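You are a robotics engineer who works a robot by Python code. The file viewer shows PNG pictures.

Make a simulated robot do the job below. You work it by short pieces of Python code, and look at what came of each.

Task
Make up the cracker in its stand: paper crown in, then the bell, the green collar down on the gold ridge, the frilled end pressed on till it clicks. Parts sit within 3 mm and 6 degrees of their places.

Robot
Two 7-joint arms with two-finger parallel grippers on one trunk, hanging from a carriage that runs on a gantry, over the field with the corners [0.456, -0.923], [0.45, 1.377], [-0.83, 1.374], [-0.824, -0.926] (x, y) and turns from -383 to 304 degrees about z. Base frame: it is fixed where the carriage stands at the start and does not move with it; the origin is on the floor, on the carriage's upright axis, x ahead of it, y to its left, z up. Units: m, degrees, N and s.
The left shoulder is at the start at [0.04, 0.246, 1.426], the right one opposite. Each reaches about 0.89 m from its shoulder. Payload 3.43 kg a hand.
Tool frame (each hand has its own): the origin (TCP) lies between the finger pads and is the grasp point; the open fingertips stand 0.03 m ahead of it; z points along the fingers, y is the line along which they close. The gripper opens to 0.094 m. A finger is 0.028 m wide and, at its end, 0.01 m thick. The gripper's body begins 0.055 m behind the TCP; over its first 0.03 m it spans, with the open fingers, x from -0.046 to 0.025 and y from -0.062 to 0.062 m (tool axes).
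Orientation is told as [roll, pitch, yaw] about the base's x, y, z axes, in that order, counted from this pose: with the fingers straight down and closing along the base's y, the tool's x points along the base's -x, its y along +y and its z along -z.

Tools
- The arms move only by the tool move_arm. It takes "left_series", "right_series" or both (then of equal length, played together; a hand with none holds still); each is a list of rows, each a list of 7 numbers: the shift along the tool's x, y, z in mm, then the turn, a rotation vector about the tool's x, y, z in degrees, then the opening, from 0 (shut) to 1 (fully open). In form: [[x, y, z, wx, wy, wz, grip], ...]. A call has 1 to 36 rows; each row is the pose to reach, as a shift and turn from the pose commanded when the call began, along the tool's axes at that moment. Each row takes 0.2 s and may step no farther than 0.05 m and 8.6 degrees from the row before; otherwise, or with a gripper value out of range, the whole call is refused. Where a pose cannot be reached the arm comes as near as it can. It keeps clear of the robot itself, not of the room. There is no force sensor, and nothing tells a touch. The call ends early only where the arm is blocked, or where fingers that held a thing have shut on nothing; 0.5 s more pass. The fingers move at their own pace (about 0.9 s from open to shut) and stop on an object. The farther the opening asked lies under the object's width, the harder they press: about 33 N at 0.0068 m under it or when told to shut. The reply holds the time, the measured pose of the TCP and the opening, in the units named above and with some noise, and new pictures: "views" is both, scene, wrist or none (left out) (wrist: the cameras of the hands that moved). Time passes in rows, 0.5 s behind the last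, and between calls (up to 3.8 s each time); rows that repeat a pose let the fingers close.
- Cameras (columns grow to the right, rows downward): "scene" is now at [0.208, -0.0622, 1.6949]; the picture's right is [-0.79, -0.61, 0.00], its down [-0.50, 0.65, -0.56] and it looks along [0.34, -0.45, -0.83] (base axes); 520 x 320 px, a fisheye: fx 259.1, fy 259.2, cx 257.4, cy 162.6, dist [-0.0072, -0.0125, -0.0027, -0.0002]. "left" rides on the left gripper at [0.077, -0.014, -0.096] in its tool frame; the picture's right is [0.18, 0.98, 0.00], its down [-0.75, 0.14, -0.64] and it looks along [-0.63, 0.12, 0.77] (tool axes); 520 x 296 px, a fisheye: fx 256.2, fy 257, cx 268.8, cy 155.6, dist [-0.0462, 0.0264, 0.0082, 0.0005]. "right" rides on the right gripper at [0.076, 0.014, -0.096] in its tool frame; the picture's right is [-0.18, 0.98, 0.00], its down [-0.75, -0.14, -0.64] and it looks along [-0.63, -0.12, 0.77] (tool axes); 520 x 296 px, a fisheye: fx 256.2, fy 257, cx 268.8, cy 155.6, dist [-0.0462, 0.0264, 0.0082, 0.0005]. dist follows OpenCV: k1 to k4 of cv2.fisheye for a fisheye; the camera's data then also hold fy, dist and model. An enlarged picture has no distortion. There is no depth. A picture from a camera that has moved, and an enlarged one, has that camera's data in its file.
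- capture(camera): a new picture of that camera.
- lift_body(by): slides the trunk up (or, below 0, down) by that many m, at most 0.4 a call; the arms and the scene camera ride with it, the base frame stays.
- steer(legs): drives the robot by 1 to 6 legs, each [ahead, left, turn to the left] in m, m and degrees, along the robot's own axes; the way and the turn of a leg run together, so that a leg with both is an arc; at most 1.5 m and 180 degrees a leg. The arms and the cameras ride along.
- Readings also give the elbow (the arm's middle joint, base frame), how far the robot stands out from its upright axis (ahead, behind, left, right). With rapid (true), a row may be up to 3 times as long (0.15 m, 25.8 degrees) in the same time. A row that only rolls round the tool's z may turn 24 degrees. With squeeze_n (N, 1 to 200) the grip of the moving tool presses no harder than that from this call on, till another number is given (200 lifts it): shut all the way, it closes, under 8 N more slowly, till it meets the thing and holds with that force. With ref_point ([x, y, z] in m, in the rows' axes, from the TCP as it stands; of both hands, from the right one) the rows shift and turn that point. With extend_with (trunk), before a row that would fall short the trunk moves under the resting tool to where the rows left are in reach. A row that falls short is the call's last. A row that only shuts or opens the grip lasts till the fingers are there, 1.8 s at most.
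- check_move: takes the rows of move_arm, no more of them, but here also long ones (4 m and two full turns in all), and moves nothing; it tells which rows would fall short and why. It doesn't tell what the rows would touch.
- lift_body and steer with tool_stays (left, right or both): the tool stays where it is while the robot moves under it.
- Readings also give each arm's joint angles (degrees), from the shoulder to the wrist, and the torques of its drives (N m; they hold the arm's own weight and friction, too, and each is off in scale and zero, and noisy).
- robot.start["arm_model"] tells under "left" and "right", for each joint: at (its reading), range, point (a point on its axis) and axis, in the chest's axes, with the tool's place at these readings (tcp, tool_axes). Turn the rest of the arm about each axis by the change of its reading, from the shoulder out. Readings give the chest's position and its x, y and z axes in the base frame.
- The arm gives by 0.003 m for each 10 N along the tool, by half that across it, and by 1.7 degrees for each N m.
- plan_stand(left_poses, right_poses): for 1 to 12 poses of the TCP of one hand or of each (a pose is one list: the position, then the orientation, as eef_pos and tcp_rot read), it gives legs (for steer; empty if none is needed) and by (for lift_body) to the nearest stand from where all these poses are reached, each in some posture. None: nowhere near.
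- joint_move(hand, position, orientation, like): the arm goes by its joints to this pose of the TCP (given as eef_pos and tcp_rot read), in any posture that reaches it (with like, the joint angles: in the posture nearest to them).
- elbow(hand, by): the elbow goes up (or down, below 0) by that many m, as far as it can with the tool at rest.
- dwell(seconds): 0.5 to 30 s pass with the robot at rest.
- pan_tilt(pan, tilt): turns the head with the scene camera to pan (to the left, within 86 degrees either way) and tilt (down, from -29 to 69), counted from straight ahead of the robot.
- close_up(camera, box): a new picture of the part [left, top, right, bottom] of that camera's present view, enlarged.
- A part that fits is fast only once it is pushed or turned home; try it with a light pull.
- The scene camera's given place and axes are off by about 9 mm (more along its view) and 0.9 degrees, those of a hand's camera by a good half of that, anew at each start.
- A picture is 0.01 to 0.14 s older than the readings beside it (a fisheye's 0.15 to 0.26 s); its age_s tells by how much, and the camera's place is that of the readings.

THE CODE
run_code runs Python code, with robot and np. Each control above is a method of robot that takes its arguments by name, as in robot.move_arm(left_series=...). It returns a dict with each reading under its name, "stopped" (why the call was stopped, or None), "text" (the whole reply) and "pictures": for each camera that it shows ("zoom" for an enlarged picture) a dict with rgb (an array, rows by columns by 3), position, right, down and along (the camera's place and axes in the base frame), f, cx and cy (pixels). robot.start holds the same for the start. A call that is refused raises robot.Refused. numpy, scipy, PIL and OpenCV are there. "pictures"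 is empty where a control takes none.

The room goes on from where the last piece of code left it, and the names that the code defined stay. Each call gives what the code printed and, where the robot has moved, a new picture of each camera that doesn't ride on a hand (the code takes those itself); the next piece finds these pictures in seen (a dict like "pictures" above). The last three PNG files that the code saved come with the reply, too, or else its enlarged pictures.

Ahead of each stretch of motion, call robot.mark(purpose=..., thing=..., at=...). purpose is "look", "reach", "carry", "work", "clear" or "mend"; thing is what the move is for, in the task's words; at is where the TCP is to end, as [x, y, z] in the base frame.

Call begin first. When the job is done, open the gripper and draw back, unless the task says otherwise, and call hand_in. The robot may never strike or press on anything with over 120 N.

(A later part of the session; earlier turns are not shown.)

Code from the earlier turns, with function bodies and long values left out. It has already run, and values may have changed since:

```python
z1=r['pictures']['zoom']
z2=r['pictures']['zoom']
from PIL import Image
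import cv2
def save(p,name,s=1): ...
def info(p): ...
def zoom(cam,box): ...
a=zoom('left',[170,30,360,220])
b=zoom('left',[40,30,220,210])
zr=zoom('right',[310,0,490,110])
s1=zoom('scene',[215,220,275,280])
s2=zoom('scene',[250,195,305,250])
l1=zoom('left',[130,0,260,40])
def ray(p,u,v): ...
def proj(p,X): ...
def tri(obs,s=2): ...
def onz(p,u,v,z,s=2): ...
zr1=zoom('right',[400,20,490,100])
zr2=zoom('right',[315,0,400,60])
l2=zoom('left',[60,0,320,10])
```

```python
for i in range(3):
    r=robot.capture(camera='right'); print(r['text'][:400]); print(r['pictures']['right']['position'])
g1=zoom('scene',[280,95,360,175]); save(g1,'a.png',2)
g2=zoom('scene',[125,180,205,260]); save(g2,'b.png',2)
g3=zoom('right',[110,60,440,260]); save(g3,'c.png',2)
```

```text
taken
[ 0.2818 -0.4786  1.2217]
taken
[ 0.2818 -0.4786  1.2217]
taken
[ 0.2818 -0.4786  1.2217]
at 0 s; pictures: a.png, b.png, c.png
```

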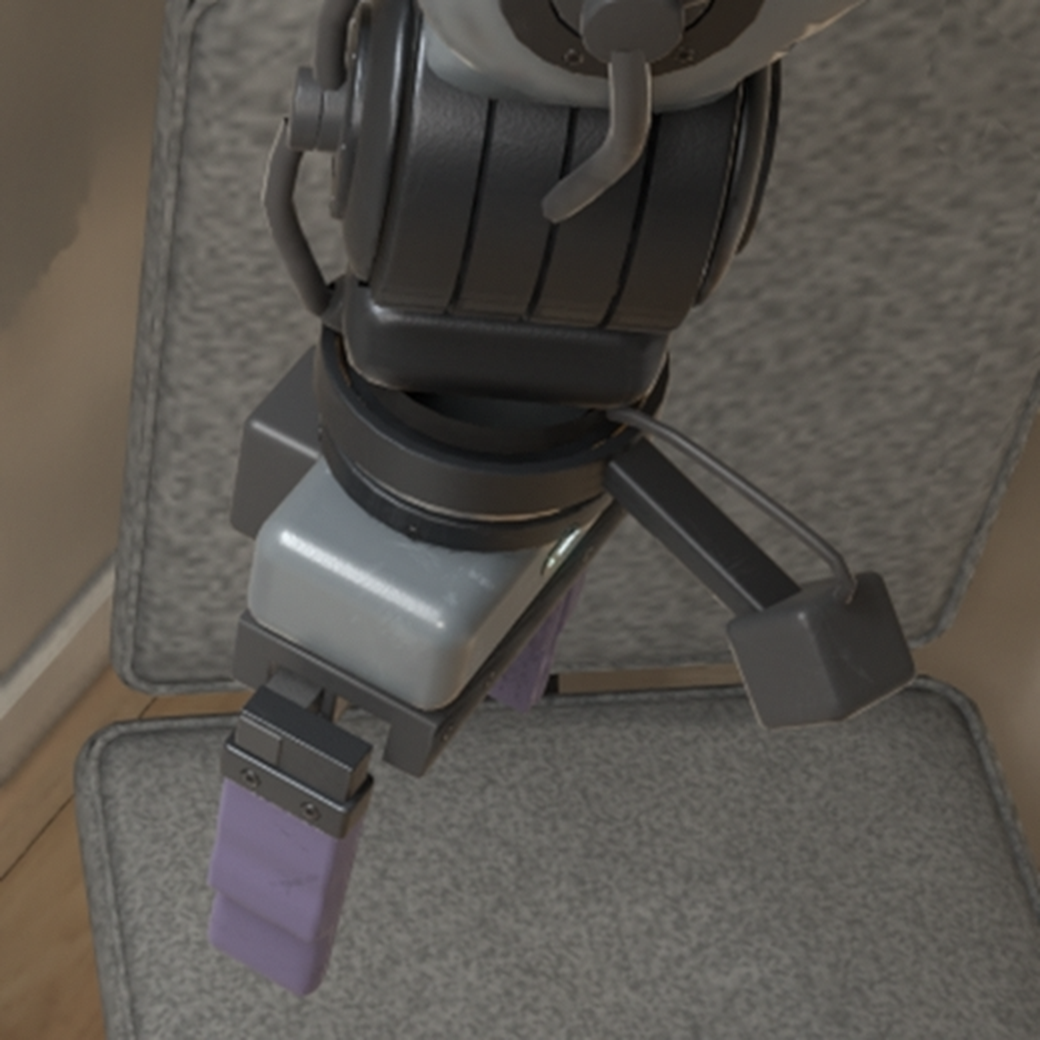

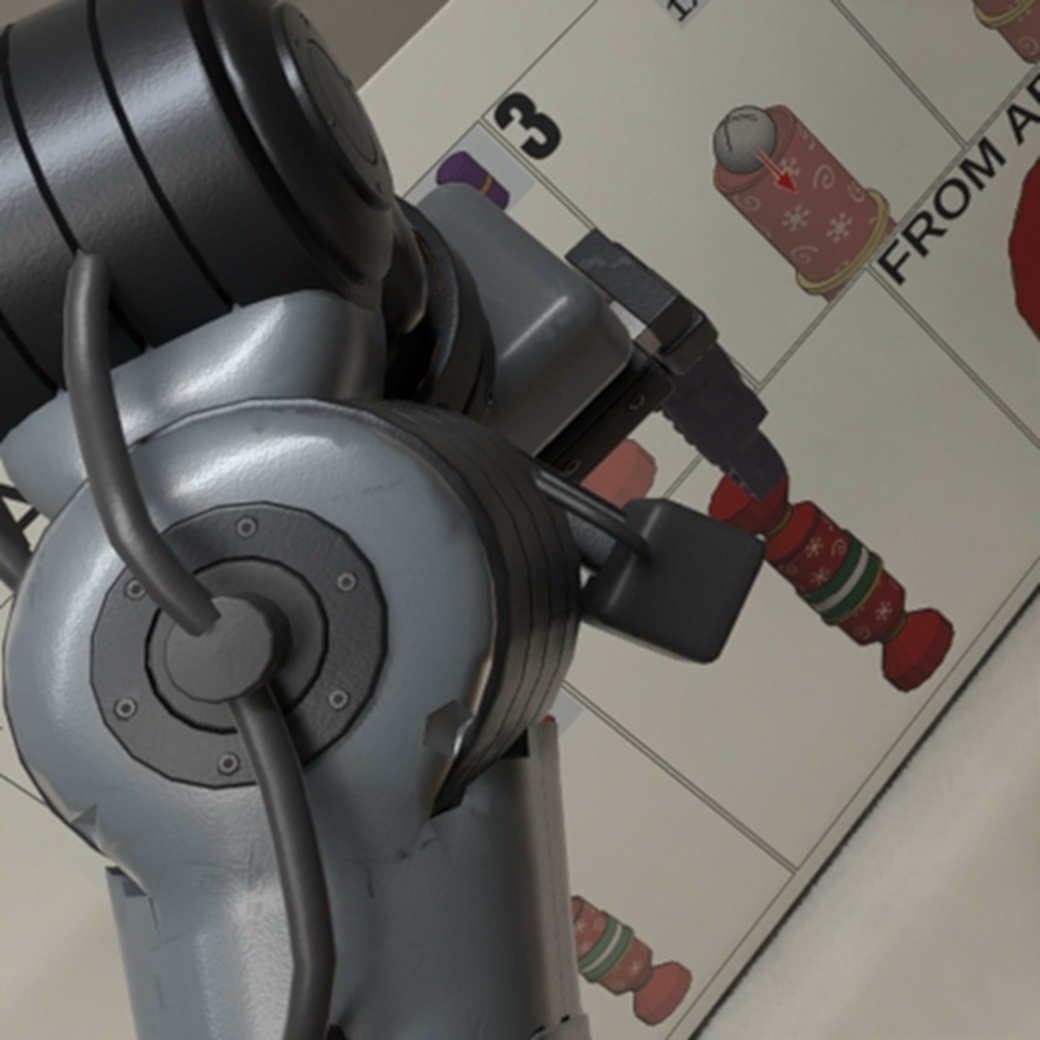

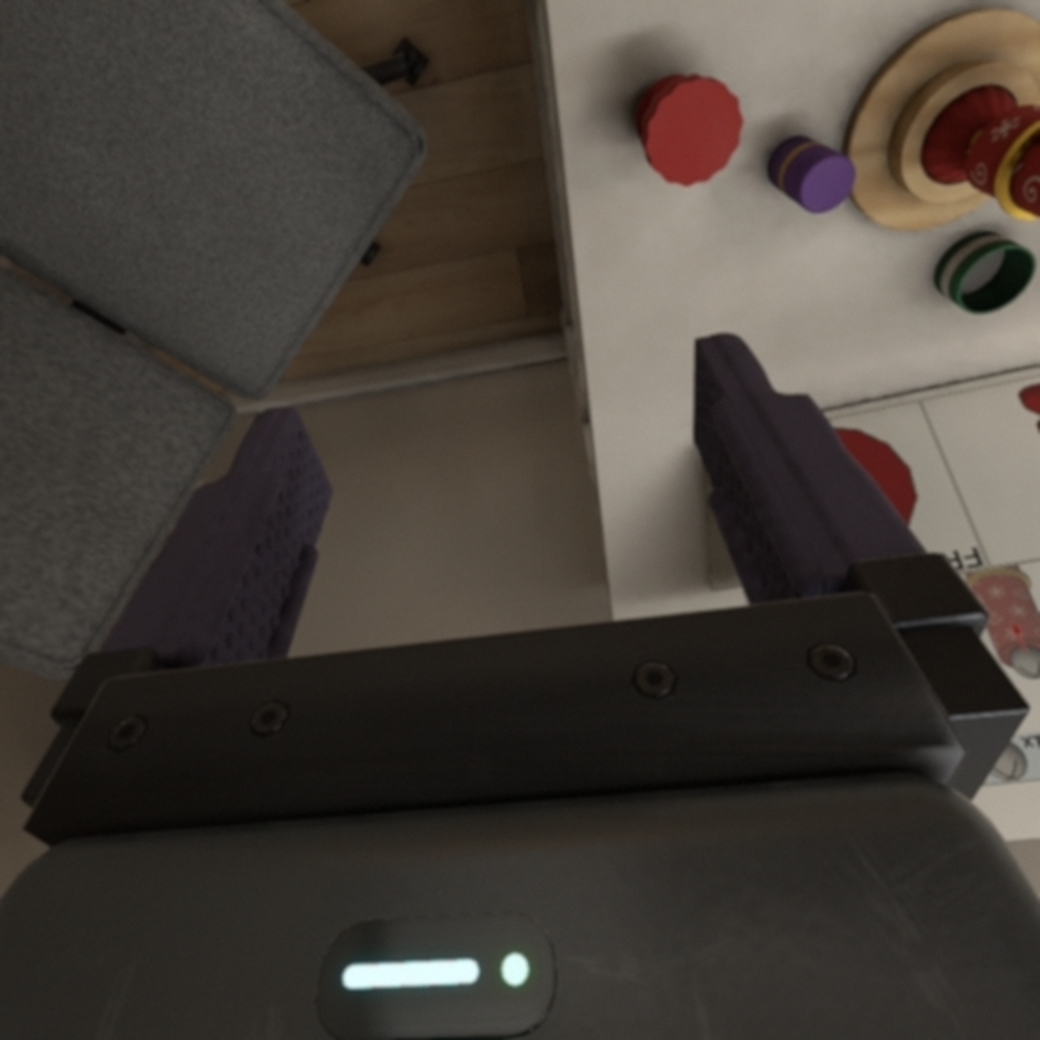

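```python
from scipy.spatial.transform import Rotation as Rot
from scipy.optimize import least_squares
from scipy.ndimage import map_coordinates, gaussian_filter1d
P=dict(tx=.39,ty=-.232,tz=.96,tro=.02,tri=.018,sx=.39,sy=-.232,sz=.81,sr=.054,s2z=.825,s2r=.033,
 cx=.482,cy=-.19,cz=.822,cro=.023,cri=.021,kx=.39,ky=-.315,kz=.855,kr=.0145,ex=.352,ey=-.39,ez=.868,er=.023,
 bx=.392,by=-.15,bz=.803,br=.022,px=.392,py=-.15,pz=.833,table=.80)
for c in ('scene','left','right'):
    for k in range(6): P[f'{c}{k}']=0.
CIR=dict(To=('tx','ty','tz','tro'),Ti=('tx','ty','tz','tri'),S=('sx','sy','sz','sr'),S2=('sx','sy','s2z','s2r'),
 Co=('cx','cy','cz','cro'),Ci=('cx','cy','cz','cri'),Cb=('cx','cy','table','cri'),Cbo=('cx','cy','table','cro'),K=('kx','ky','kz','kr'),E=('ex','ey','ez','er'),B=('bx','by','bz','br'))
def cor(p,P):
    c=p['cam'];R=np.stack([p['right'],p['down'],p['along']],1)
    U,_,Vt=np.linalg.svd(R);R=U@Vt
    d=np.array([P[f'{c}{k}']+P.get(f"v{p['stop']}_{c}{k}",0) for k in range(6)])
    R2=R@Rot.from_rotvec(d[3:]).as_matrix()
    return dict(position=p['position']+R@d[:3],right=R2[:,0],down=R2[:,1],along=R2[:,2],f=p['f'],cx=p['cx'],cy=p['cy'])
def rays(q,uv):
    uv=np.atleast_2d(uv)
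    return np.outer((uv[:,0]-q['cx'])/q['f'],q['right'])+np.outer((uv[:,1]-q['cy'])/q['f'],q['down'])+q['along']
def circ_res(q,uv,x,y,z,r):
    d=rays(q,uv);t=(z-q['position'][2])/d[:,2];X=q['position']+d*t[:,None]
    e=X[:,:2]-[x,y];n=np.linalg.norm(e,axis=1);e=e/n[:,None]
    tan=np.stack([-e[:,1],e[:,0],0*n],1);dn=d/np.linalg.norm(d,axis=1)[:,None]
    m=np.cross(tan,dn);m/=np.linalg.norm(m,axis=1)[:,None]
    return (n-r)*np.abs((m[:,:2]*e).sum(1))/np.linalg.norm(X-q['position'],axis=1)  # radians
for p,c in [(s1,'scene'),(s2,'scene'),(g1,'scene'),(g2,'scene'),(z1,'scene'),(z2,'scene'),(zr,'right'),(zr1,'right'),(zr2,'right'),(g3,'right'),(l1,'left'),(l2,'left')]:
    p['cam']=c;p['stop']=0
def h(pts): return (np.array(pts,float)+.5)/2-.5
MAN=[(s1,'To',h([(630,131),(527,236),(732,235),(630,335),(560,160),(700,160)])),
(s1,'Ti',h([(630,141),(537,235),(722,232),(630,323)])),
(s1,'Co',h([(247,241),(144,346),(343,338),(240,445)])),
(s1,'Ci',h([(247,249),(152,346),(335,338),(240,436)])),
(s1,'Cb',h([(258,289),(190,322),(320,313)])),
(s1,'S',h([(424,470),(905,465),(665,711),(497,293),(830,285),(500,647)])),
(s1,'B',h([(320,765),(422,651),(518,752),(415,863)])),
(s1,'K',h([(868,35),(804,97),(933,97),(868,154)])),
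(s2,'E',h([(680,295),(574,390),(779,390),(678,488)])),
(zr1,'To',h([(710,493),(772,540),(570,718),(515,670),(590,543),(700,667)])),
(zr1,'Ti',h([(705,506),(758,548),(578,706),(529,665)])),
(zr1,'Co',h([(320,696),(364,733),(248,835),(203,794)])),
(zr1,'Cb',h([(298,712),(270,765),(225,786)])),
(zr1,'S',h([(290,214),(411,330),(110,661),(380,252),(130,278)])),
(zr1,'B',h([(530,319),(576,355),(445,360)])),
(zr2,'K',h([(775,612),(833,680),(703,810),(643,742)])),
(zr2,'E',h([(315,344),(443,492),(250,715),(113,570)])),
(l1,'Co',h([(510,105),(423,215),(565,399),(657,280)])),
(l1,'Ci',h([(512,115),(432,215),(565,390),(646,280)])),
(l1,'Cb',h([(479,220),(505,150),(520,328)])),
(l2,'S',h([(578,397),(678,230),(450,310),(645,80)])),
(l2,'B',h([(745,187),(698,255),(762,355),(806,285)]))]
PTS=[(s1,'p',h([(409,729)])),(zr1,'p',h([(555,429)])),(l2,'p',h([(742,252)]))]
SIG=dict(scene=(.009,.9),left=(.004,.45),right=(.004,.45))
def solve(P,obs,pts,fixed=(),extra=None,verbose=True):
    names=[k for k in P if k not in fixed];P0=dict(P)
    def f(x):
        Q=dict(P0);Q.update(zip(names,x));out=[];cache={}
        def cq(p):
            if id(p) not in cache: cache[id(p)]=cor(p,Q)
            return cache[id(p)]
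        for p,c,uv in obs:
            if len(uv)==0: continue
            r=circ_res(cq(p),uv,*[Q[k] for k in CIR[c]])/(0.0004 if p['cam']=='scene' else 0.0008)
            r=np.sign(r)*np.sqrt(4*np.log1p(r*r/4)) if len(uv)>8 else r
            out.append(r*min(1,np.sqrt(8/len(uv))))
        for p,c,uv in pts:
            q=cq(p);d=rays(q,uv)[0];d/=np.linalg.norm(d);X=np.array([Q[c+k] for k in 'xyz'])-q['position']
            out.append((X/np.linalg.norm(X)-d)/0.0006)
        for c,(a,b) in SIG.items():
            out.append([Q[f'{c}{k}']/(a if k<3 else np.radians(b)) for k in range(6)])
        out.append([Q[k]/(.0003 if int(k[-1])<3 else .0008) for k in names if k[0]=='v'])
        if extra: out.append(extra(Q))
        out.append((x-x0)/.1)
        return np.concatenate(out)
    x0=np.array([P[k] for k in names])
    s=least_squares(f,x0,x_scale=.001,max_nfev=25)
    Q=dict(P0);Q.update(zip(names,s.x));sd=np.sqrt(np.diag(np.linalg.inv(s.jac.T@s.jac)))
    if verbose: print('cost',round(s.cost,1),' '.join(f'{k}={Q[k]*1000:.1f}±{e*1000:.1f}' for k,e in zip(names,sd) if k[0]!='v'))
    return Q
P=solve(P,MAN,PTS,extra=lambda Q:[(Q['tx']-Q['sx'])/.001,(Q['ty']-Q['sy'])/.001])
```

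```text
cost 64.3 tx=394.2±3.0 ty=-233.3±3.0 tz=966.7±4.4 tro=19.9±0.2 tri=17.7±0.2 sx=393.8±3.2 sy=-233.4±3.1 sz=813.8±6.2 sr=53.8±0.6 s2z=825.0±100.0 s2r=33.0±100.0 cx=482.2±3.5 cy=-193.5±3.2 cz=832.1±6.1 cro=22.3±0.3 cri=20.6±0.3 kx=397.7±3.1 ky=-316.3±3.1 kz=856.6±5.6 kr=14.2±0.2 ex=358.3±3.1 ey=-389.6±3.3 ez=865.8±5.5 er=23.4±0.3 bx=398.7±3.3 by=-152.4±3.3 bz=807.7±6.3 br=21.7±0.3 px=397.8±3.2 py=-152.1±3.3 pz=833.8±6.0 table=803.3±6.5 scene0=-5.0±4.5 scene1=-4.3±4.3 scene2=-4.5±6.1 scene3=3.2±4.5 scene4=-20.2±4.8 scene5=22.2±4.7 left0=-1.7±3.3 left1=-4.3±3.1 left2=4.0±3.2 left3=-0.7±5.7 left4=-13.1±5.6 left5=-13.8±5.1 right0=1.2±3.6 right1=2.4±3.0 right2=-4.0±3.0 right3=0.8±3.7 right4=-0.5±5.3 right5=-2.7±5.0
at 0 s; pictures: none, as the robot has not moved
```

```python
R0m=np.diag([-1.,1,-1])
def Rt(rpy): return Rot.from_euler('xyz',rpy,degrees=True).as_matrix()@R0m
CMD=dict(left=np.array([.536,-.0645,1.1218,0,0,0,1.]),right=np.array([.3582,-.4915,1.125,0,0,0,1.]))
def rows_of(hand,poses):
    c=CMD[hand];Rc=Rt(c[3:6]);out=[]
    for q in poses:
        rv=Rot.from_matrix(Rc.T@Rt(q[3:6])).as_rotvec(degrees=True)
        out.append([float(v) for v in (*(Rc.T@(np.array(q[:3])-c[:3])*1000),*rv,min(1,max(0,q[6])))])
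    return out
def W(x,y,z,yaw,g,r=0,p=0): return np.array([x,y,z,r,p,yaw,g],float)
def chk(hand,poses):
    r=robot.check_move(**{hand+'_series':rows_of(hand,poses)});print(r['text'])
chk('right',[W(.398,-.316,1.0,90,.6),W(.398,-.316,.865,90,.6),W(.398,-.316,1.05,90,.6),W(.394,-.233,1.05,90,.6),W(.394,-.233,1.0,90,.6),W(.358,-.39,1.0,90,.6),W(.358,-.39,.87,90,.6)])
chk('left',[W(.398,-.152,1.0,-90,.6),W(.398,-.152,.84,-90,.6),W(.398,-.152,1.02,-90,.6),W(.394,-.233,1.02,-120,.6),W(.482,-.194,1.0,-155,.6),W(.482,-.194,.84,-155,.6),W(.482,-.194,1.02,-155,.6),W(.394,-.233,1.02,-90,.6),W(.394,-.233,.94,-90,.6)])
```

```text
right hand would fall short: row 2, 3, 5, 6, 7 (row 2: joint 1, 2 at its end (1 is at the shoulder); short by 0.129 m and 0.0 degrees; another posture of the arm reaches the last pose; with extend_with the robot looks for a place from which the rows are in reach)
left hand would fall short: row 1, 2, 3, 4, 5, 6, 7, 8, 9 (row 1: the arm would meet the robot's body; short by 0.198 m and 88.0 degrees; no clear posture reaches the last pose from here; it does with the tool turned by [-21.0, -21.0, 0.0] degrees about the base axes; with extend_with the robot looks for a place from which the rows are in reach)
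at 0 s; pictures: scene
```

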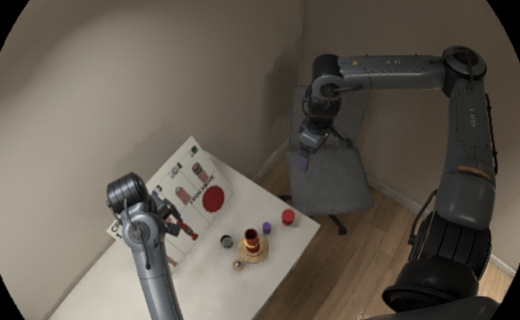

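```python
AM=robot.start['arm_model']
def fk(hand,q,chest=(0,0,1.4251)):
    m=AM[hand];R=np.eye(3);t=np.zeros(3);pts=[]
    for i in range(7):
        a=np.array(m['axis'][i]);a=a/np.linalg.norm(a);p=np.array(m['point'][i])
        pts.append(R@p+t+chest)
        Ri=Rot.from_rotvec(a*np.radians(q[i]-m['at'][i])).as_matrix()
        t=t+R@(p-Ri@p);R=R@Ri
    return R@m['tcp']+t+chest,R@np.array(m['tool_axes']).T,np.array(pts)
def iks(hand,w,chest=(0,0,1.4251),n=25,seed=0):
    rg=np.array(AM[hand]['range']);rng=np.random.default_rng(seed);out=[]
    for i in range(n):
        def f(q):
            p,R,_=fk(hand,q,chest);return np.r_[p-w[:3],.2*Rot.from_matrix(R@Rt(w[3:6]).T).as_rotvec()]
        s=least_squares(f,rng.uniform(rg[:,0],rg[:,1]),bounds=rg.T,max_nfev=60)
        if s.cost<1e-7: out.append(s.x)
    return sorted(out,key=lambda q:q[1])
np.set_printoptions(precision=4,suppress=True,linewidth=160)
for w in [W(.398,-.316,1.0,90,.6),W(.398,-.316,.865,90,.6),W(.394,-.233,1.03,180,.6),W(.398,-.152,.84,270,.6),W(.482,-.194,.84,204,.6)]:
    print(w[:3],w[5]);S=iks('right',w)
    for q in S[::max(1,len(S)//5)]: print('  ',q.round(0),fk('right',q)[2][3].round(2))
def lin(a,b,n): return [a+(b-a)*k/n for k in range(1,n+1)]
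chk('right',lin(CMD['right'],W(.398,-.316,1.0,90,.6),12)+lin(W(.398,-.316,1.0,90,.6),W(.398,-.316,.865,90,.6),8))
ps=[[.398,-.316,.865,0,0,90],[.394,-.233,1.05,0,0,180],[.398,-.152,.84,0,0,-90],[.482,-.194,.84,0,0,-156],[.358,-.39,.87,0,0,90]]
print(robot.plan_stand(right_poses=ps)['text'])
```

```text
[ 0.398 -0.316  1.   ] 90.0
   [105. -22. 144. 112.  40.  -3.  98.] [ 0.36 -0.14  1.49]
   [107. -20. 146. 113.  38.  -2.  97.] [ 0.36 -0.15  1.49]
   [   6.  -16.   31.  112.  -43. -115.  -81.] [ 0.1  -0.17  1.1 ]
   [ 107.   46. -146.  112.  -45.   -4.   58.] [ 0.28 -0.48  1.47]
   [  76.   59. -102.  109.  -69.  -15.   48.] [ 0.23 -0.52  1.37]
[ 0.398 -0.316  0.865] 90.0
   [ 81. -22. 137.  92.  40. -10. 111.] [ 0.35 -0.14  1.35]
   [ 85. -17. 146.  93.  33.  -7. 105.] [ 0.37 -0.16  1.37]
   [   6.   -2.    1.   84.   81.  -88. -172.] [ 0.1  -0.23  1.09]
   [   4.   -1.    1.   85.   76.  -89. -166.] [ 0.1  -0.24  1.09]
   [ -1.  -1.  20.  91. -47. -90. -63.] [ 0.06 -0.25  1.09]
   [  5.   5.  20.  83. -83. -87. -27.] [ 0.1  -0.29  1.09]
   [ 13.  35. -22.  84. -81. -53.   8.] [ 0.13 -0.43  1.15]
   [ 27.  47. -51.  87. -71. -37.  19.] [ 0.17 -0.48  1.21]
   [ 34.  49. -63.  87. -67. -32.  23.] [ 0.19 -0.48  1.23]
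[ 0.394 -0.233  1.03 ] 180.0
   [  91.   46. -117.  115.  -66.  -10.  -23.] [ 0.3  -0.47  1.42]
   [ 68.  50. -86. 113. -83. -18. -28.] [ 0.27 -0.48  1.34]
   [ 69.  50. -88. 113. -82. -18. -28.] [ 0.27 -0.48  1.34]
   [ 70.  50. -89. 113. -82. -17. -28.] [ 0.27 -0.48  1.34]
   [ 71.  50. -91. 113. -81. -17. -27.] [ 0.27 -0.48  1.35]
[ 0.398 -0.152  0.84 ] 270.0
   [  5. -22.  -1.  78.  76. -67.  18.] [ 0.1  -0.12  1.12]
   [ -3.  -0. -17.  89.  15. -86.  92.] [ 0.05 -0.24  1.09]
   [  3.   5. -11.  84. -56. -83. 156.] [ 0.09 -0.27  1.09]
   [  6.   8. -14.  81. -66. -80. 169.] [ 0.11 -0.28  1.09]
   [  7.   8. -15.  81. -68. -79. 172.] [ 0.11 -0.29  1.1 ]
   [  7.   9. -15.  81. -68. -79. 172.] [ 0.11 -0.29  1.1 ]
   [  24.   23.  -47.   79.  -75.  -56. -157.] [ 0.19 -0.36  1.14]
[ 0.482 -0.194  0.84 ] 204.0
   [ 23. -23.  18.  61.  69. -60.  80.] [ 0.19 -0.12  1.15]
   [ 23. -22.  17.  61.  69. -61.  81.] [ 0.19 -0.13  1.14]
   [ 10.  -1.  -7.  74.  -1. -84. 164.] [ 0.13 -0.24  1.1 ]
   [  28.   17.  -32.   61.  -69.  -60. -115.] [ 0.22 -0.33  1.15]
   [  37.   23.  -52.   61.  -69.  -45. -101.] [ 0.25 -0.35  1.18]
   [  67.   24. -114.   68.  -51.   -8.  -68.] [ 0.33 -0.36  1.29]
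   [  61.   26. -101.   66.  -57.  -14.  -75.] [ 0.31 -0.36  1.26]
   [ 47.  26. -73.  63. -66. -31. -90.] [ 0.28 -0.37  1.21]
   [ 50.  26. -81.  64. -64. -26. -86.] [ 0.29 -0.37  1.23]
right hand would fall short: row 13, 14, 15, 16, 17, 18, 19, 20 (row 13: joint 1, 2 at its end (1 is at the shoulder); short by 0.01 m and 0.0 degrees; another posture of the arm reaches the last pose; with extend_with the robot looks for a place from which the rows are in reach)
legs: []
by: -0.1
at 0 s; pictures: scene
```

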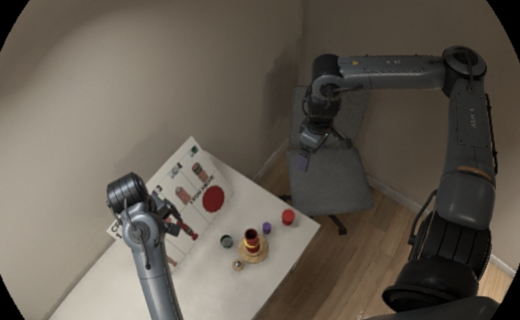

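```python
def ik_near(hand,w,q0,chest=(0,0,1.4251)):
    rg=np.array(AM[hand]['range'])
    def f(q):
        p,R,_=fk(hand,q,chest);return np.r_[p-w[:3],.2*Rot.from_matrix(R@Rt(w[3:6]).T).as_rotvec(),(q-q0)*2e-5]
    return least_squares(f,np.clip(q0,rg[:,0]+.1,rg[:,1]-.1),bounds=rg.T).x
q0=np.array(AM['right']['at'])
for like in ([90,55,-120,110,-58,-10,52],[76,59,-102,109,-69,-15,48]):
    q1=ik_near('right',W(.398,-.316,1.05,90,1),np.array(like,float));print(q1.round(0))
    for s in np.linspace(0,1,9):
        p,R,pts=fk('right',q0+(q1-q0)*s);print(p.round(3),R[:,2].round(2),pts[3].round(2))
```

```text
[  96.   59. -119.  115.  -67.   -7.   54.]
[ 0.358 -0.492  1.125] [-0. -0. -1.] [ 0.1  -0.57  1.49]
[ 0.338 -0.494  1.103] [ 0.01  0.06 -1.  ] [ 0.08 -0.58  1.47]
[ 0.33  -0.473  1.076] [ 0.01  0.13 -0.99] [ 0.07 -0.59  1.43]
[ 0.332 -0.434  1.052] [ 0.01  0.21 -0.98] [ 0.08 -0.58  1.4 ]
[ 0.342 -0.388  1.035] [-0.    0.26 -0.97] [ 0.1  -0.58  1.38]
[ 0.354 -0.344  1.028] [-0.02  0.27 -0.96] [ 0.13 -0.57  1.36]
[ 0.367 -0.312  1.029] [-0.04  0.23 -0.97] [ 0.17 -0.55  1.37]
[ 0.381 -0.301  1.035] [-0.03  0.14 -0.99] [ 0.21 -0.54  1.39]
[ 0.398 -0.316  1.05 ] [ 0.  0. -1.] [ 0.24 -0.52  1.43]
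[  81.   62. -100.  114.  -76.  -11.   52.]
[ 0.358 -0.492  1.125] [-0. -0. -1.] [ 0.1  -0.57  1.49]
[ 0.34  -0.498  1.107] [ 0.    0.04 -1.  ] [ 0.08 -0.58  1.47]
[ 0.33  -0.484  1.083] [ 0.    0.09 -1.  ] [ 0.07 -0.58  1.44]
[ 0.33  -0.456  1.061] [-0.    0.14 -0.99] [ 0.07 -0.58  1.41]
[ 0.337 -0.418  1.044] [-0.01  0.18 -0.98] [ 0.09 -0.58  1.38]
[ 0.35  -0.379  1.035] [-0.03  0.2  -0.98] [ 0.12 -0.57  1.36]
[ 0.364 -0.345  1.033] [-0.03  0.17 -0.98] [ 0.15 -0.56  1.36]
[ 0.38  -0.322  1.038] [-0.03  0.11 -0.99] [ 0.19 -0.55  1.37]
[ 0.398 -0.316  1.05 ] [ 0.  0. -1.] [ 0.23 -0.53  1.39]
at 0 s; pictures: none, as the robot has not moved
```

```python
robot.mark(purpose='reach',thing='paper crown',at=[.398,-.316,.868])
r=robot.joint_move(hand='right',position=[.398,-.316,1.05],orientation=[0,0,90],like=[96,59,-119,115,-67,-7,54])
print(r['text']);CMD['right']=W(.398,-.316,1.05,90,1)
STOP=1;READ={0:robot.start,1:r}
R1=robot.capture(camera='right')['pictures']['right'];save(R1,'a.png',2);print(info(R1))
```

```text
t: 4.7
left_eef_pos: [0.5359, -0.0642, 1.1218]
left_tcp_rot: [-0.1, 0.0, 0.1]
left_grip_width: 0.0941
left_joint angles: [37.7, -18.2, -31.2, 73.8, 14.4, -115.4, 22.2]
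left_joint torques: [16.97, -8.78, 0.57, 8.43, -0.01, 0.17, -0.1]
left_elbow: [0.2587, 0.1255, 1.1892]
right_eef_pos: [0.3985, -0.3162, 1.0495]
right_tcp_rot: [-0.1, -0.2, 89.9]
right_grip_width: 0.0939
right_joint angles: [93.3, 60.0, -115.0, 115.2, -68.9, -7.7, 53.3]
right_joint torques: [13.87, -0.14, 10.26, 1.16, 0.08, 0.08, 0.09]
right_elbow: [0.2343, -0.527, 1.424]
trunk travel left (down, up): [-0.659, 0.122]
robot x, y, heading: [-0.0008, -0.0001, 0.2]
stands out: [0.586, 0.094, 0.318, 0.604]
chest position: [-0.0005, 0.0013, 1.4227]
chest axes: [[1.0, 0.0, -0.0001], [0.0, 1.0, -0.0001], [0.0001, 0.0001, 1.0]]
head pan, tilt: [-52.3, 55.6]
{'position': array([ 0.3842, -0.3945,  1.1463]), 'right': array([-0.9831,  0.1834, -0.0022]), 'down': array([0.1388, 0.7517, 0.6447]), 'along': array([ 0.1199,  0.6335, -0.7644]), 'f': 256.2, 'cx': 268.8, 'cy': 155.6, 'fy': 257.0, 'dist': array([-0.0462,  0.0264,  0.0082,  0.0005]), 'model': 'fisheye', 'age_s': 0.203}
at 5 s; pictures: scene, a.png
```

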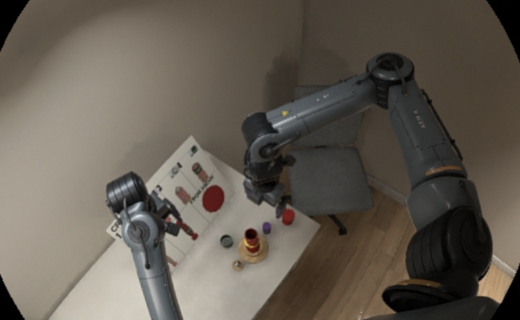

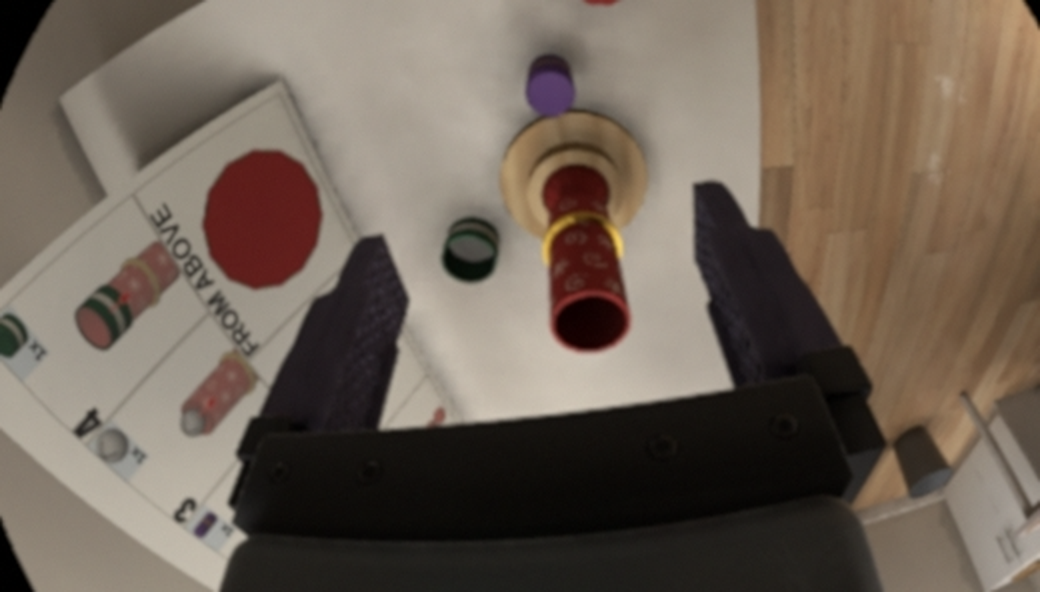

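```python
def fproj(p,X):
    d=np.array(X)-p['position'];x,y,z=d@p['right'],d@p['down'],d@p['along']
    r=np.hypot(x,y);th=np.arctan2(r,z);k=p['dist'];td=th*(1+k[0]*th**2+k[1]*th**4+k[2]*th**6+k[3]*th**8)
    return p['cx']+p['f']*td*x/r,p['cy']+p['fy']*td*y/r
def zat(cam,X,rad,full=None):
    p=full or robot.capture(camera=cam)['pictures'][cam]
    u,v=fproj(p,X);s=max(20,p['f']*rad/np.linalg.norm(np.array(X)-p['position']));H,Wd=p['rgb'].shape[:2]
    z=zoom(cam,[int(max(0,u-s)),int(max(0,v-s)),int(min(Wd,u+s)),int(min(H,v+s))]);z['cam']=cam;z['stop']=STOP
    return z
def C3(k): return np.array([P[n] for n in CIR[k][:3]])
def cpts(k,a,Q=None):
    x,y,z,r=[(Q or P)[n] for n in CIR[k]];return np.stack([x+r*np.cos(a),y+r*np.sin(a),z+0*a],1)
def overlay(p,keys,name=None,obs=(),s=2,extra=()):
    im=cv2.resize(p['rgb'],None,fx=s,fy=s,interpolation=cv2.INTER_CUBIC);q=cor(p,P)
    for X in [cpts(k,np.linspace(0,6.283,48)) for k in keys]+list(extra):
        for u,v in proj(q,X): cv2.circle(im,(int(round((u+.5)*s-.5)),int(round((v+.5)*s-.5))),1,(0,255,255),-1)
    for pp,c,uv in obs:
        if pp is p:
            for u,v in uv: cv2.circle(im,(int(round((u+.5)*s-.5)),int(round((v+.5)*s-.5))),1,(255,255,0),-1)
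    if name: Image.fromarray(im).save(name)
    return im
a1=zat('right',C3('To'),.035);a2=zat('right',C3('K')+[0,.01,-.015],.06);a3=zat('right',C3('Co'),.05);a4=zat('right',C3('S'),.07)
overlay(a1,['To','Ti'],'a.png');overlay(a2,['K','S'],'b.png');overlay(a3,['Co','Ci','Cb'],'c.png')
```

```text
at 5 s; pictures: a.png, b.png, c.png
```

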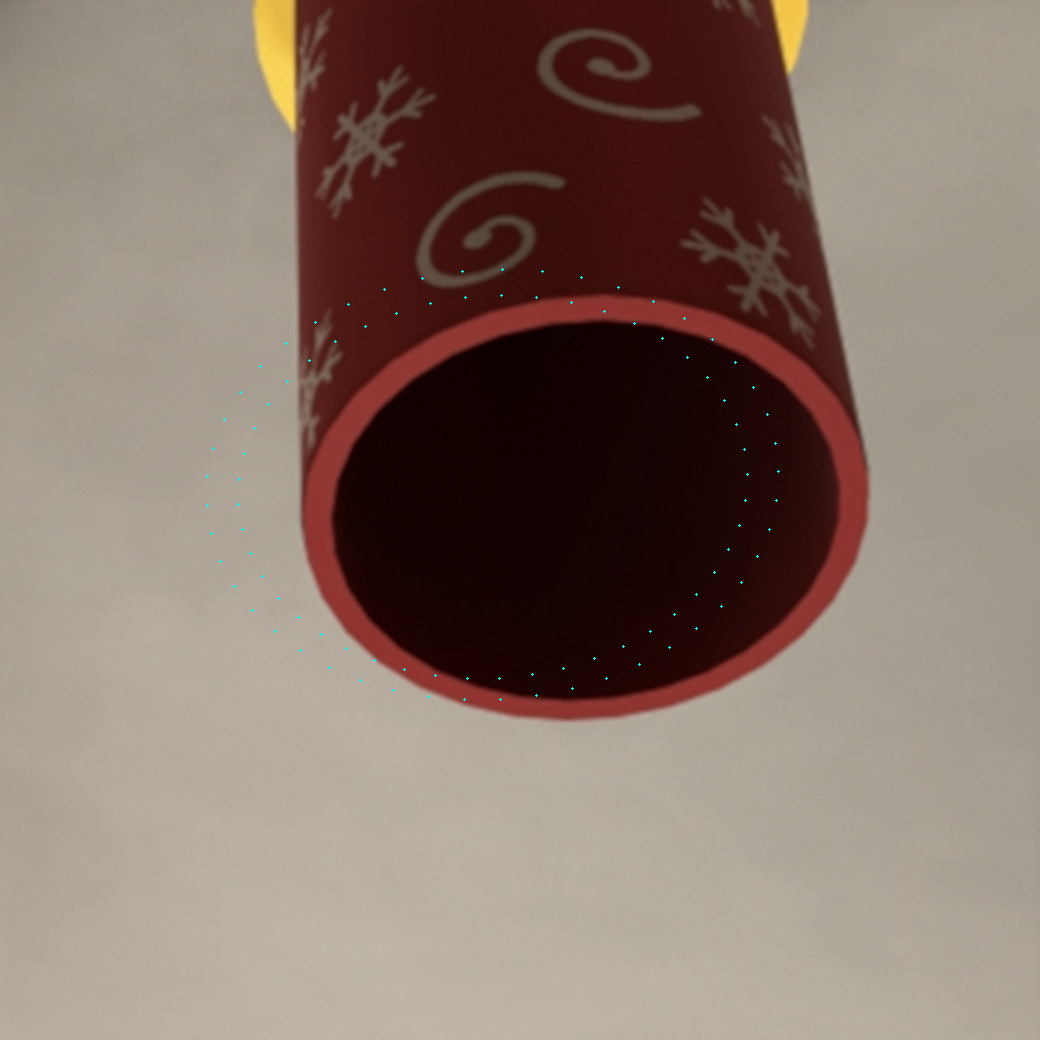

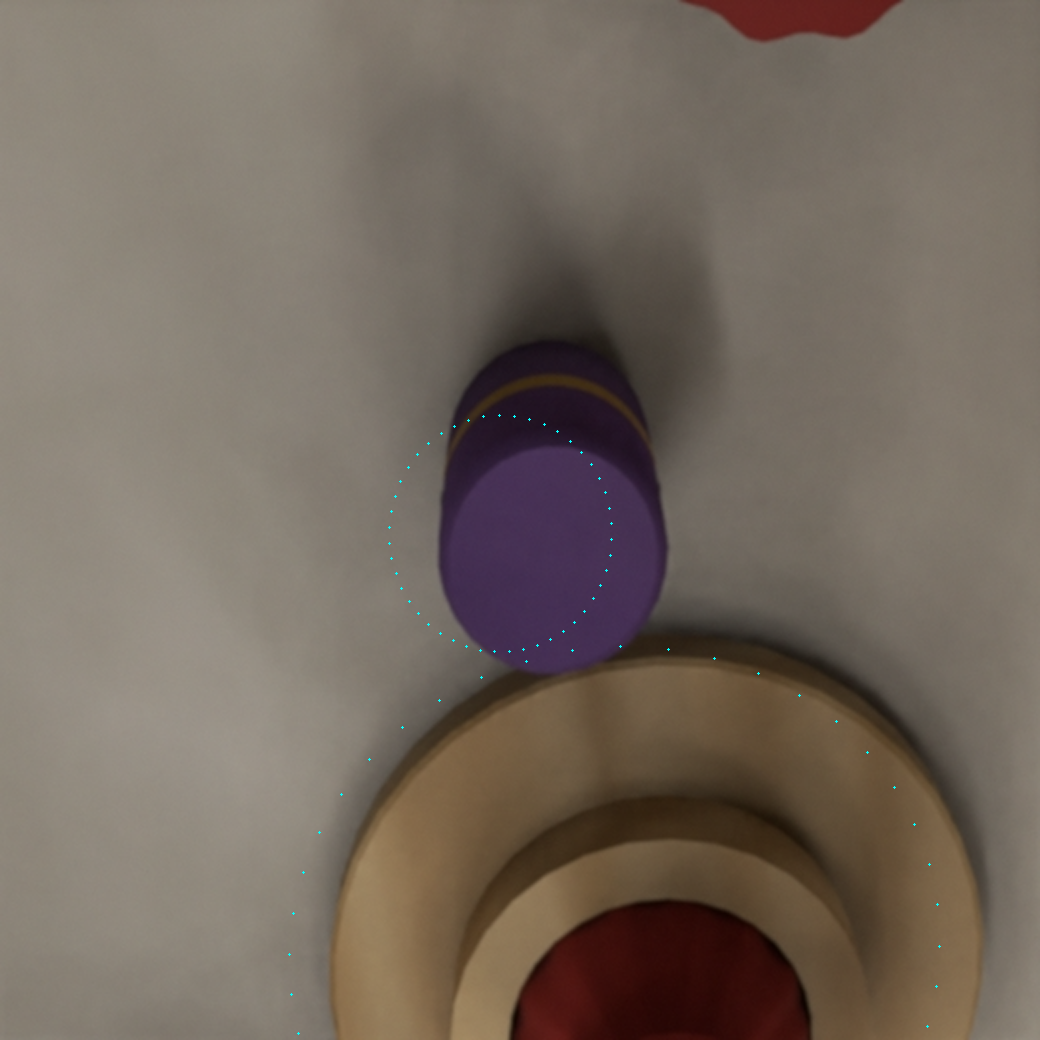

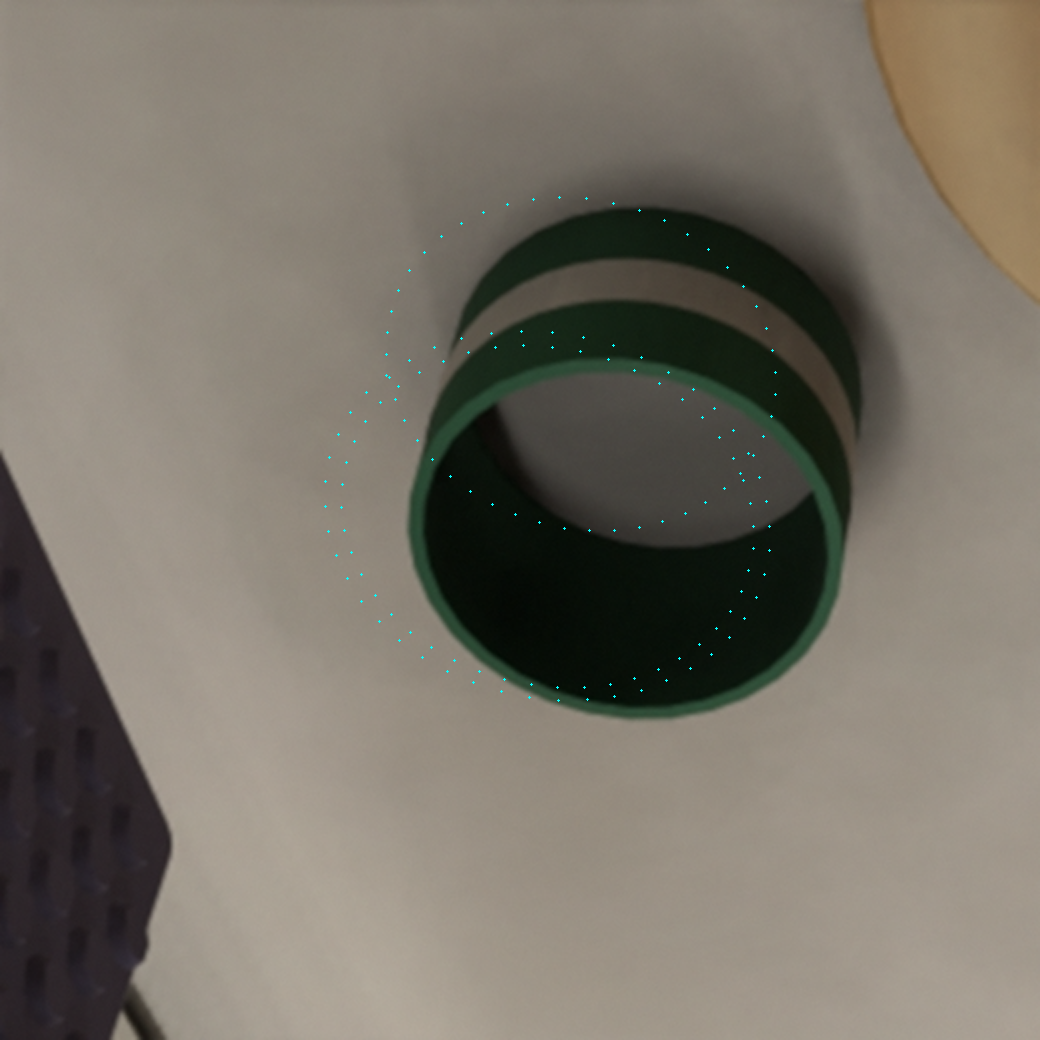

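```python
MAN+=[(a1,'To',h([(605,294),(302,515),(570,719),(869,490)])),(a1,'Ti',h([(603,322),(333,515),(572,700),(838,490)])),
(a2,'K',h([(439,552),(667,550),(548,674),(470,636),(636,634)])),(a2,'S',h([(331,965),(981,945),(675,655)])),
(a3,'Co',h([(605,357),(409,520),(645,718),(843,555)])),(a3,'Ci',h([(606,373),(425,520),(645,706),(827,555)])),(a3,'Cb',h([(675,547),(560,511),(780,517)])),(a3,'Cbo',h([(645,207),(520,245),(790,262)]))]
def addstop(s,c='right'):
    for k in range(6): P.setdefault(f'v{s}_{c}{k}',0.)
addstop(0);addstop(1)
EX=lambda Q:[(Q['tx']-Q['sx'])/.0007,(Q['ty']-Q['sy'])/.0007]
P=solve(P,MAN,PTS,extra=EX)
def edges(p,k,w=.0008,arc=None,n=72,Q=None,minc=4):
    # arc: (centre angle relative to direction towards the camera, half width) in degrees
    Q=Q or P;q=cor(p,Q);x,y,z,r=[Q[m] for m in CIR[k]]
    a0=np.arctan2(q['position'][1]-y,q['position'][0]-x)
    a=np.linspace(0,2*np.pi,n,endpoint=False) if arc is None else a0+np.radians(arc[0]+np.linspace(-arc[1],arc[1],n))
    im=p['rgb'].astype(float);out=[]
    for t in a:
        e=np.array([np.cos(t),np.sin(t),0]);X=np.array([x,y,z])+e*r
        u0,u1,u2=proj(q,[X,X+e*w,X+np.cross([0,0,1],e)*1e-4]);tg=(u2-u0)/np.linalg.norm(u2-u0);nn=np.array([-tg[1],tg[0]]);L=max(1.5,abs((u1-u0)@nn))
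        s=np.arange(-L-3,L+3.01,.25);uv=u0+np.outer(s,nn)
        if uv.min()<1 or uv.max()>im.shape[0]-2: continue
        pr=np.stack([np.mean([map_coordinates(im[...,c],(uv+tg*o)[:,::-1].T,order=1) for o in (-1,0,1)],0) for c in range(3)],1)
        g=np.linalg.norm(gaussian_filter1d(pr,3,axis=0,order=1),axis=1)*4
        idx=np.where(abs(s)<=L)[0];i=idx[np.argmax(g[idx])]
        if i in (idx[0],idx[-1]) or g[i]<minc: continue
        out.append(uv[i]+nn*.25*.5*(g[i-1]-g[i+1])/(g[i-1]-2*g[i]+g[i+1]))
    return (p,k,np.array(out).reshape(-1,2))
FAR=(180,85)
SPEC=[(s1,'To',None),(s1,'Ti',None),(s1,'Co',FAR),(s1,'Ci',None),(s1,'Cb',(180,55)),(s1,'K',FAR),(s1,'B',(180,110)),(s1,'S',(120,25)),(s1,'S',(-120,25)),
(zr1,'To',None),(zr1,'Ti',None),(zr1,'Co',None),(zr1,'Ci',None),(zr1,'Cb',(180,40)),(zr2,'K',FAR),(zr1,'S',(110,25)),(zr1,'S',(-110,25)),
(l1,'Co',FAR),(l1,'Ci',None),(l1,'Cb',(180,55)),
(a1,'To',None),(a1,'Ti',None),(a2,'K',FAR),(a3,'Co',None),(a3,'Ci',None),(a3,'Cb',(180,40)),(a3,'Cbo',(0,60)),(a4,'S',(110,20)),(a4,'S',(-110,20))]
KEEP=[m for m in MAN if m[1] in ('E','B','S')]
CIR['Kb']=('kx','ky','table','kr')
SPEC+=[(a2,'Kb',(0,70)),(zr2,'Kb',(0,70)),(s1,'Kb',(0,70))]
P['kb']=P['table'];CIR['Kb']=('kx','ky','kb','kr')
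for it in range(2):
    OBS=[edges(p,k,arc=a,w=.0008 if k[0] in 'TC' else .0015) for p,k,a in SPEC]
    P=solve(P,OBS+KEEP,PTS,extra=EX,verbose=it==1)
def rep(OBS):
    print(' | '.join(f"{p['cam'][0]}{p['stop']} {k} n{len(uv)} {1000*np.median(abs(circ_res(cor(p,P),uv,*[P[m] for m in CIR[k]]))):.2f}" for p,k,uv in OBS if len(uv)))
rep(OBS)
Image.fromarray(np.vstack([np.hstack([overlay(p,['To','Ti','K','Co','S','B'],obs=OBS,s=1) for p in ps]) for ps in ([a1,a2],[a4,zr1])])).save('a.png')
```

```text
cost 83.4 tx=389.9±1.1 ty=-233.9±1.3 tz=965.6±3.4 tro=20.0±0.2 tri=17.8±0.2 sx=389.5±1.1 sy=-234.2±1.3 sz=810.9±4.1 sr=54.2±0.4 s2z=825.0±100.0 s2r=33.0±100.0 cx=478.1±1.6 cy=-193.8±1.7 cz=830.3±4.0 cro=22.2±0.2 cri=20.6±0.2 kx=393.3±0.8 ky=-317.2±0.8 kz=854.8±3.9 kr=14.4±0.1 ex=353.6±0.6 ey=-390.8±0.6 ez=864.2±3.9 er=23.5±0.2 bx=394.3±1.4 by=-152.6±1.8 bz=805.4±4.2 br=21.7±0.2 px=393.6±1.4 py=-152.4±1.8 pz=831.7±4.0 table=801.0±4.2 scene0=-1.9±3.0 scene1=-4.4±3.2 scene2=-7.7±4.8 scene3=1.2±3.3 scene4=-19.3±3.8 scene5=21.8±4.3 left0=-1.8±2.6 left1=-7.6±2.6 left2=2.6±2.7 left3=1.0±5.3 left4=-11.4±5.4 left5=-12.7±4.7 right0=-0.4±0.9 right1=-0.7±1.9 right2=-7.4±2.2 right3=2.1±1.7 right4=-4.3±3.5 right5=-2.2±3.9
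cost 97.0 tx=390.1±1.0 ty=-233.7±1.2 tz=964.6±3.3 tro=20.0±0.1 tri=17.8±0.1 sx=389.8±1.0 sy=-233.6±1.1 sz=809.7±3.8 sr=54.6±0.3 s2z=825.0±100.0 s2r=33.0±100.0 cx=479.0±1.5 cy=-193.4±1.5 cz=828.5±3.7 cro=22.2±0.2 cri=20.6±0.1 kx=393.3±0.8 ky=-317.3±0.8 kz=852.2±3.7 kr=14.9±0.2 ex=353.3±0.6 ey=-391.0±0.5 ez=864.0±3.6 er=23.5±0.2 bx=394.5±1.4 by=-151.8±1.6 bz=803.4±3.8 br=21.9±0.2 px=393.8±1.3 py=-151.7±1.6 pz=829.8±3.7 table=798.8±3.8 scene0=1.3±2.6 scene1=-5.2±2.8 scene2=-11.3±4.4 scene3=0.9±2.7 scene4=-23.1±3.4 scene5=21.2±4.1 left0=-2.9±2.4 left1=-6.4±2.5 left2=3.9±2.6 left3=4.3±4.8 left4=-5.3±4.9 left5=-11.1±4.5 right0=-0.1±0.8 right1=-1.3±1.9 right2=-7.2±2.2 right3=2.0±1.3 right4=-6.0±3.3 right5=-1.8±3.8 kb=799.5±3.8
s0 To n66 0.10 | s0 Ti n72 0.02 | s0 Co n72 0.05 | s0 Ci n55 0.11 | s0 Cb n52 0.06 | s0 K n72 0.07 | s0 B n70 0.12 | s0 S n72 0.42 | s0 S n72 0.53 | r0 To n70 0.11 | r0 Ti n72 0.15 | r0 Co n69 0.58 | r0 Ci n35 0.83 | r0 Cb n67 0.05 | r0 K n72 0.30 | r0 S n72 0.75 | r0 S n72 0.47 | l0 Co n72 0.26 | l0 Ci n71 0.34 | l0 Cb n72 0.29 | r1 To n70 0.14 | r1 Ti n72 0.12 | r1 K n67 0.52 | r1 Co n71 0.22 | r1 Ci n72 0.18 | r1 Cb n69 0.14 | r1 Cbo n72 0.22 | r1 S n72 0.79 | r1 S n72 0.31 | r1 Kb n63 0.21 | r0 Kb n62 0.31 | s0 Kb n72 0.10
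at 5 s; pictures: a.png
```

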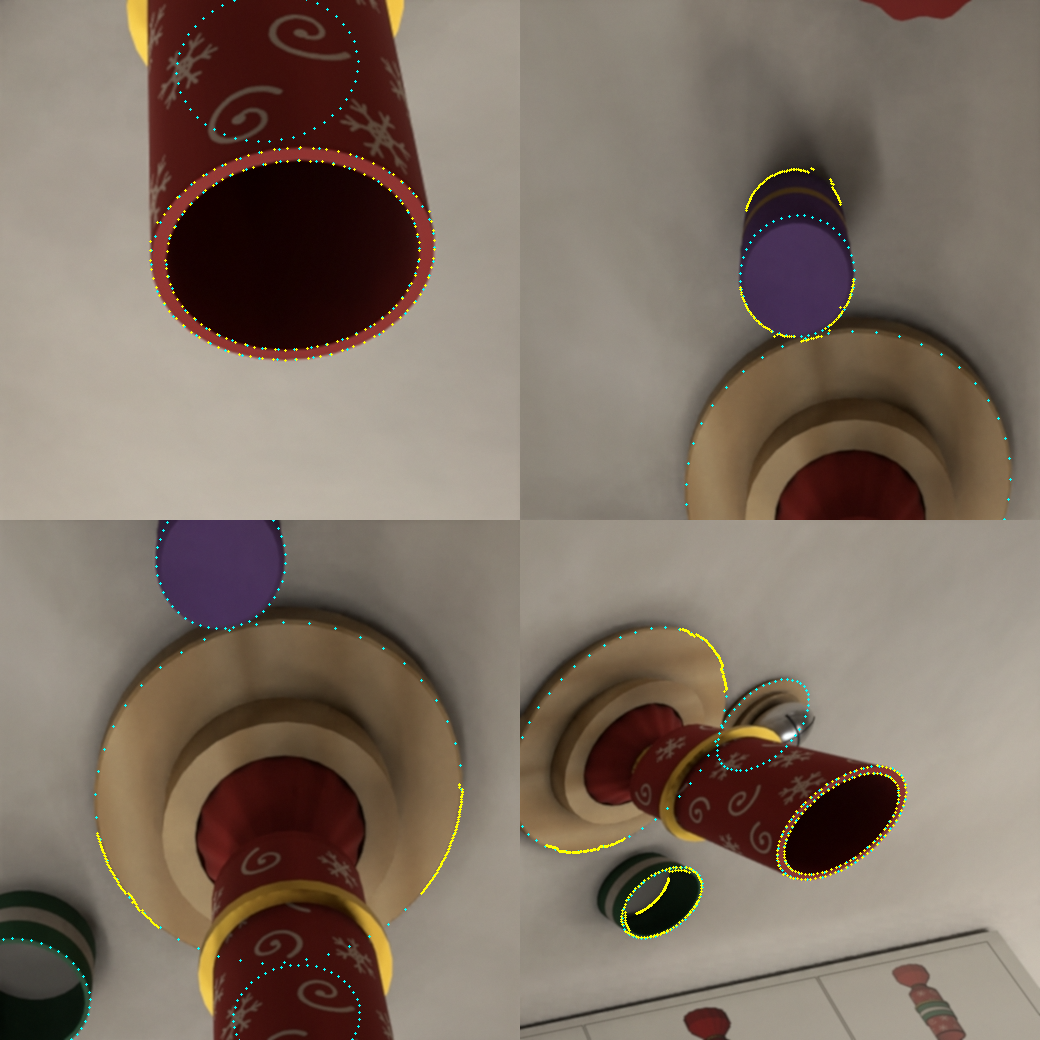

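```python
f1=zoom('right',[155,105,225,175]);f2=zoom('right',[325,80,395,150]);f3=zoom('right',[110,80,450,280])
for p in (f1,f2,f3): p['cam']='right';p['stop']=1
def gam(p,g=.6): return (255*(p['rgb']/255.)**g).astype(np.uint8)
save(gam(f1),'a.png',2);save(gam(f2),'b.png',2);save(gam(f3,.5),'c.png',2)
```

```text
at 5 s; pictures: a.png, b.png, c.png
```

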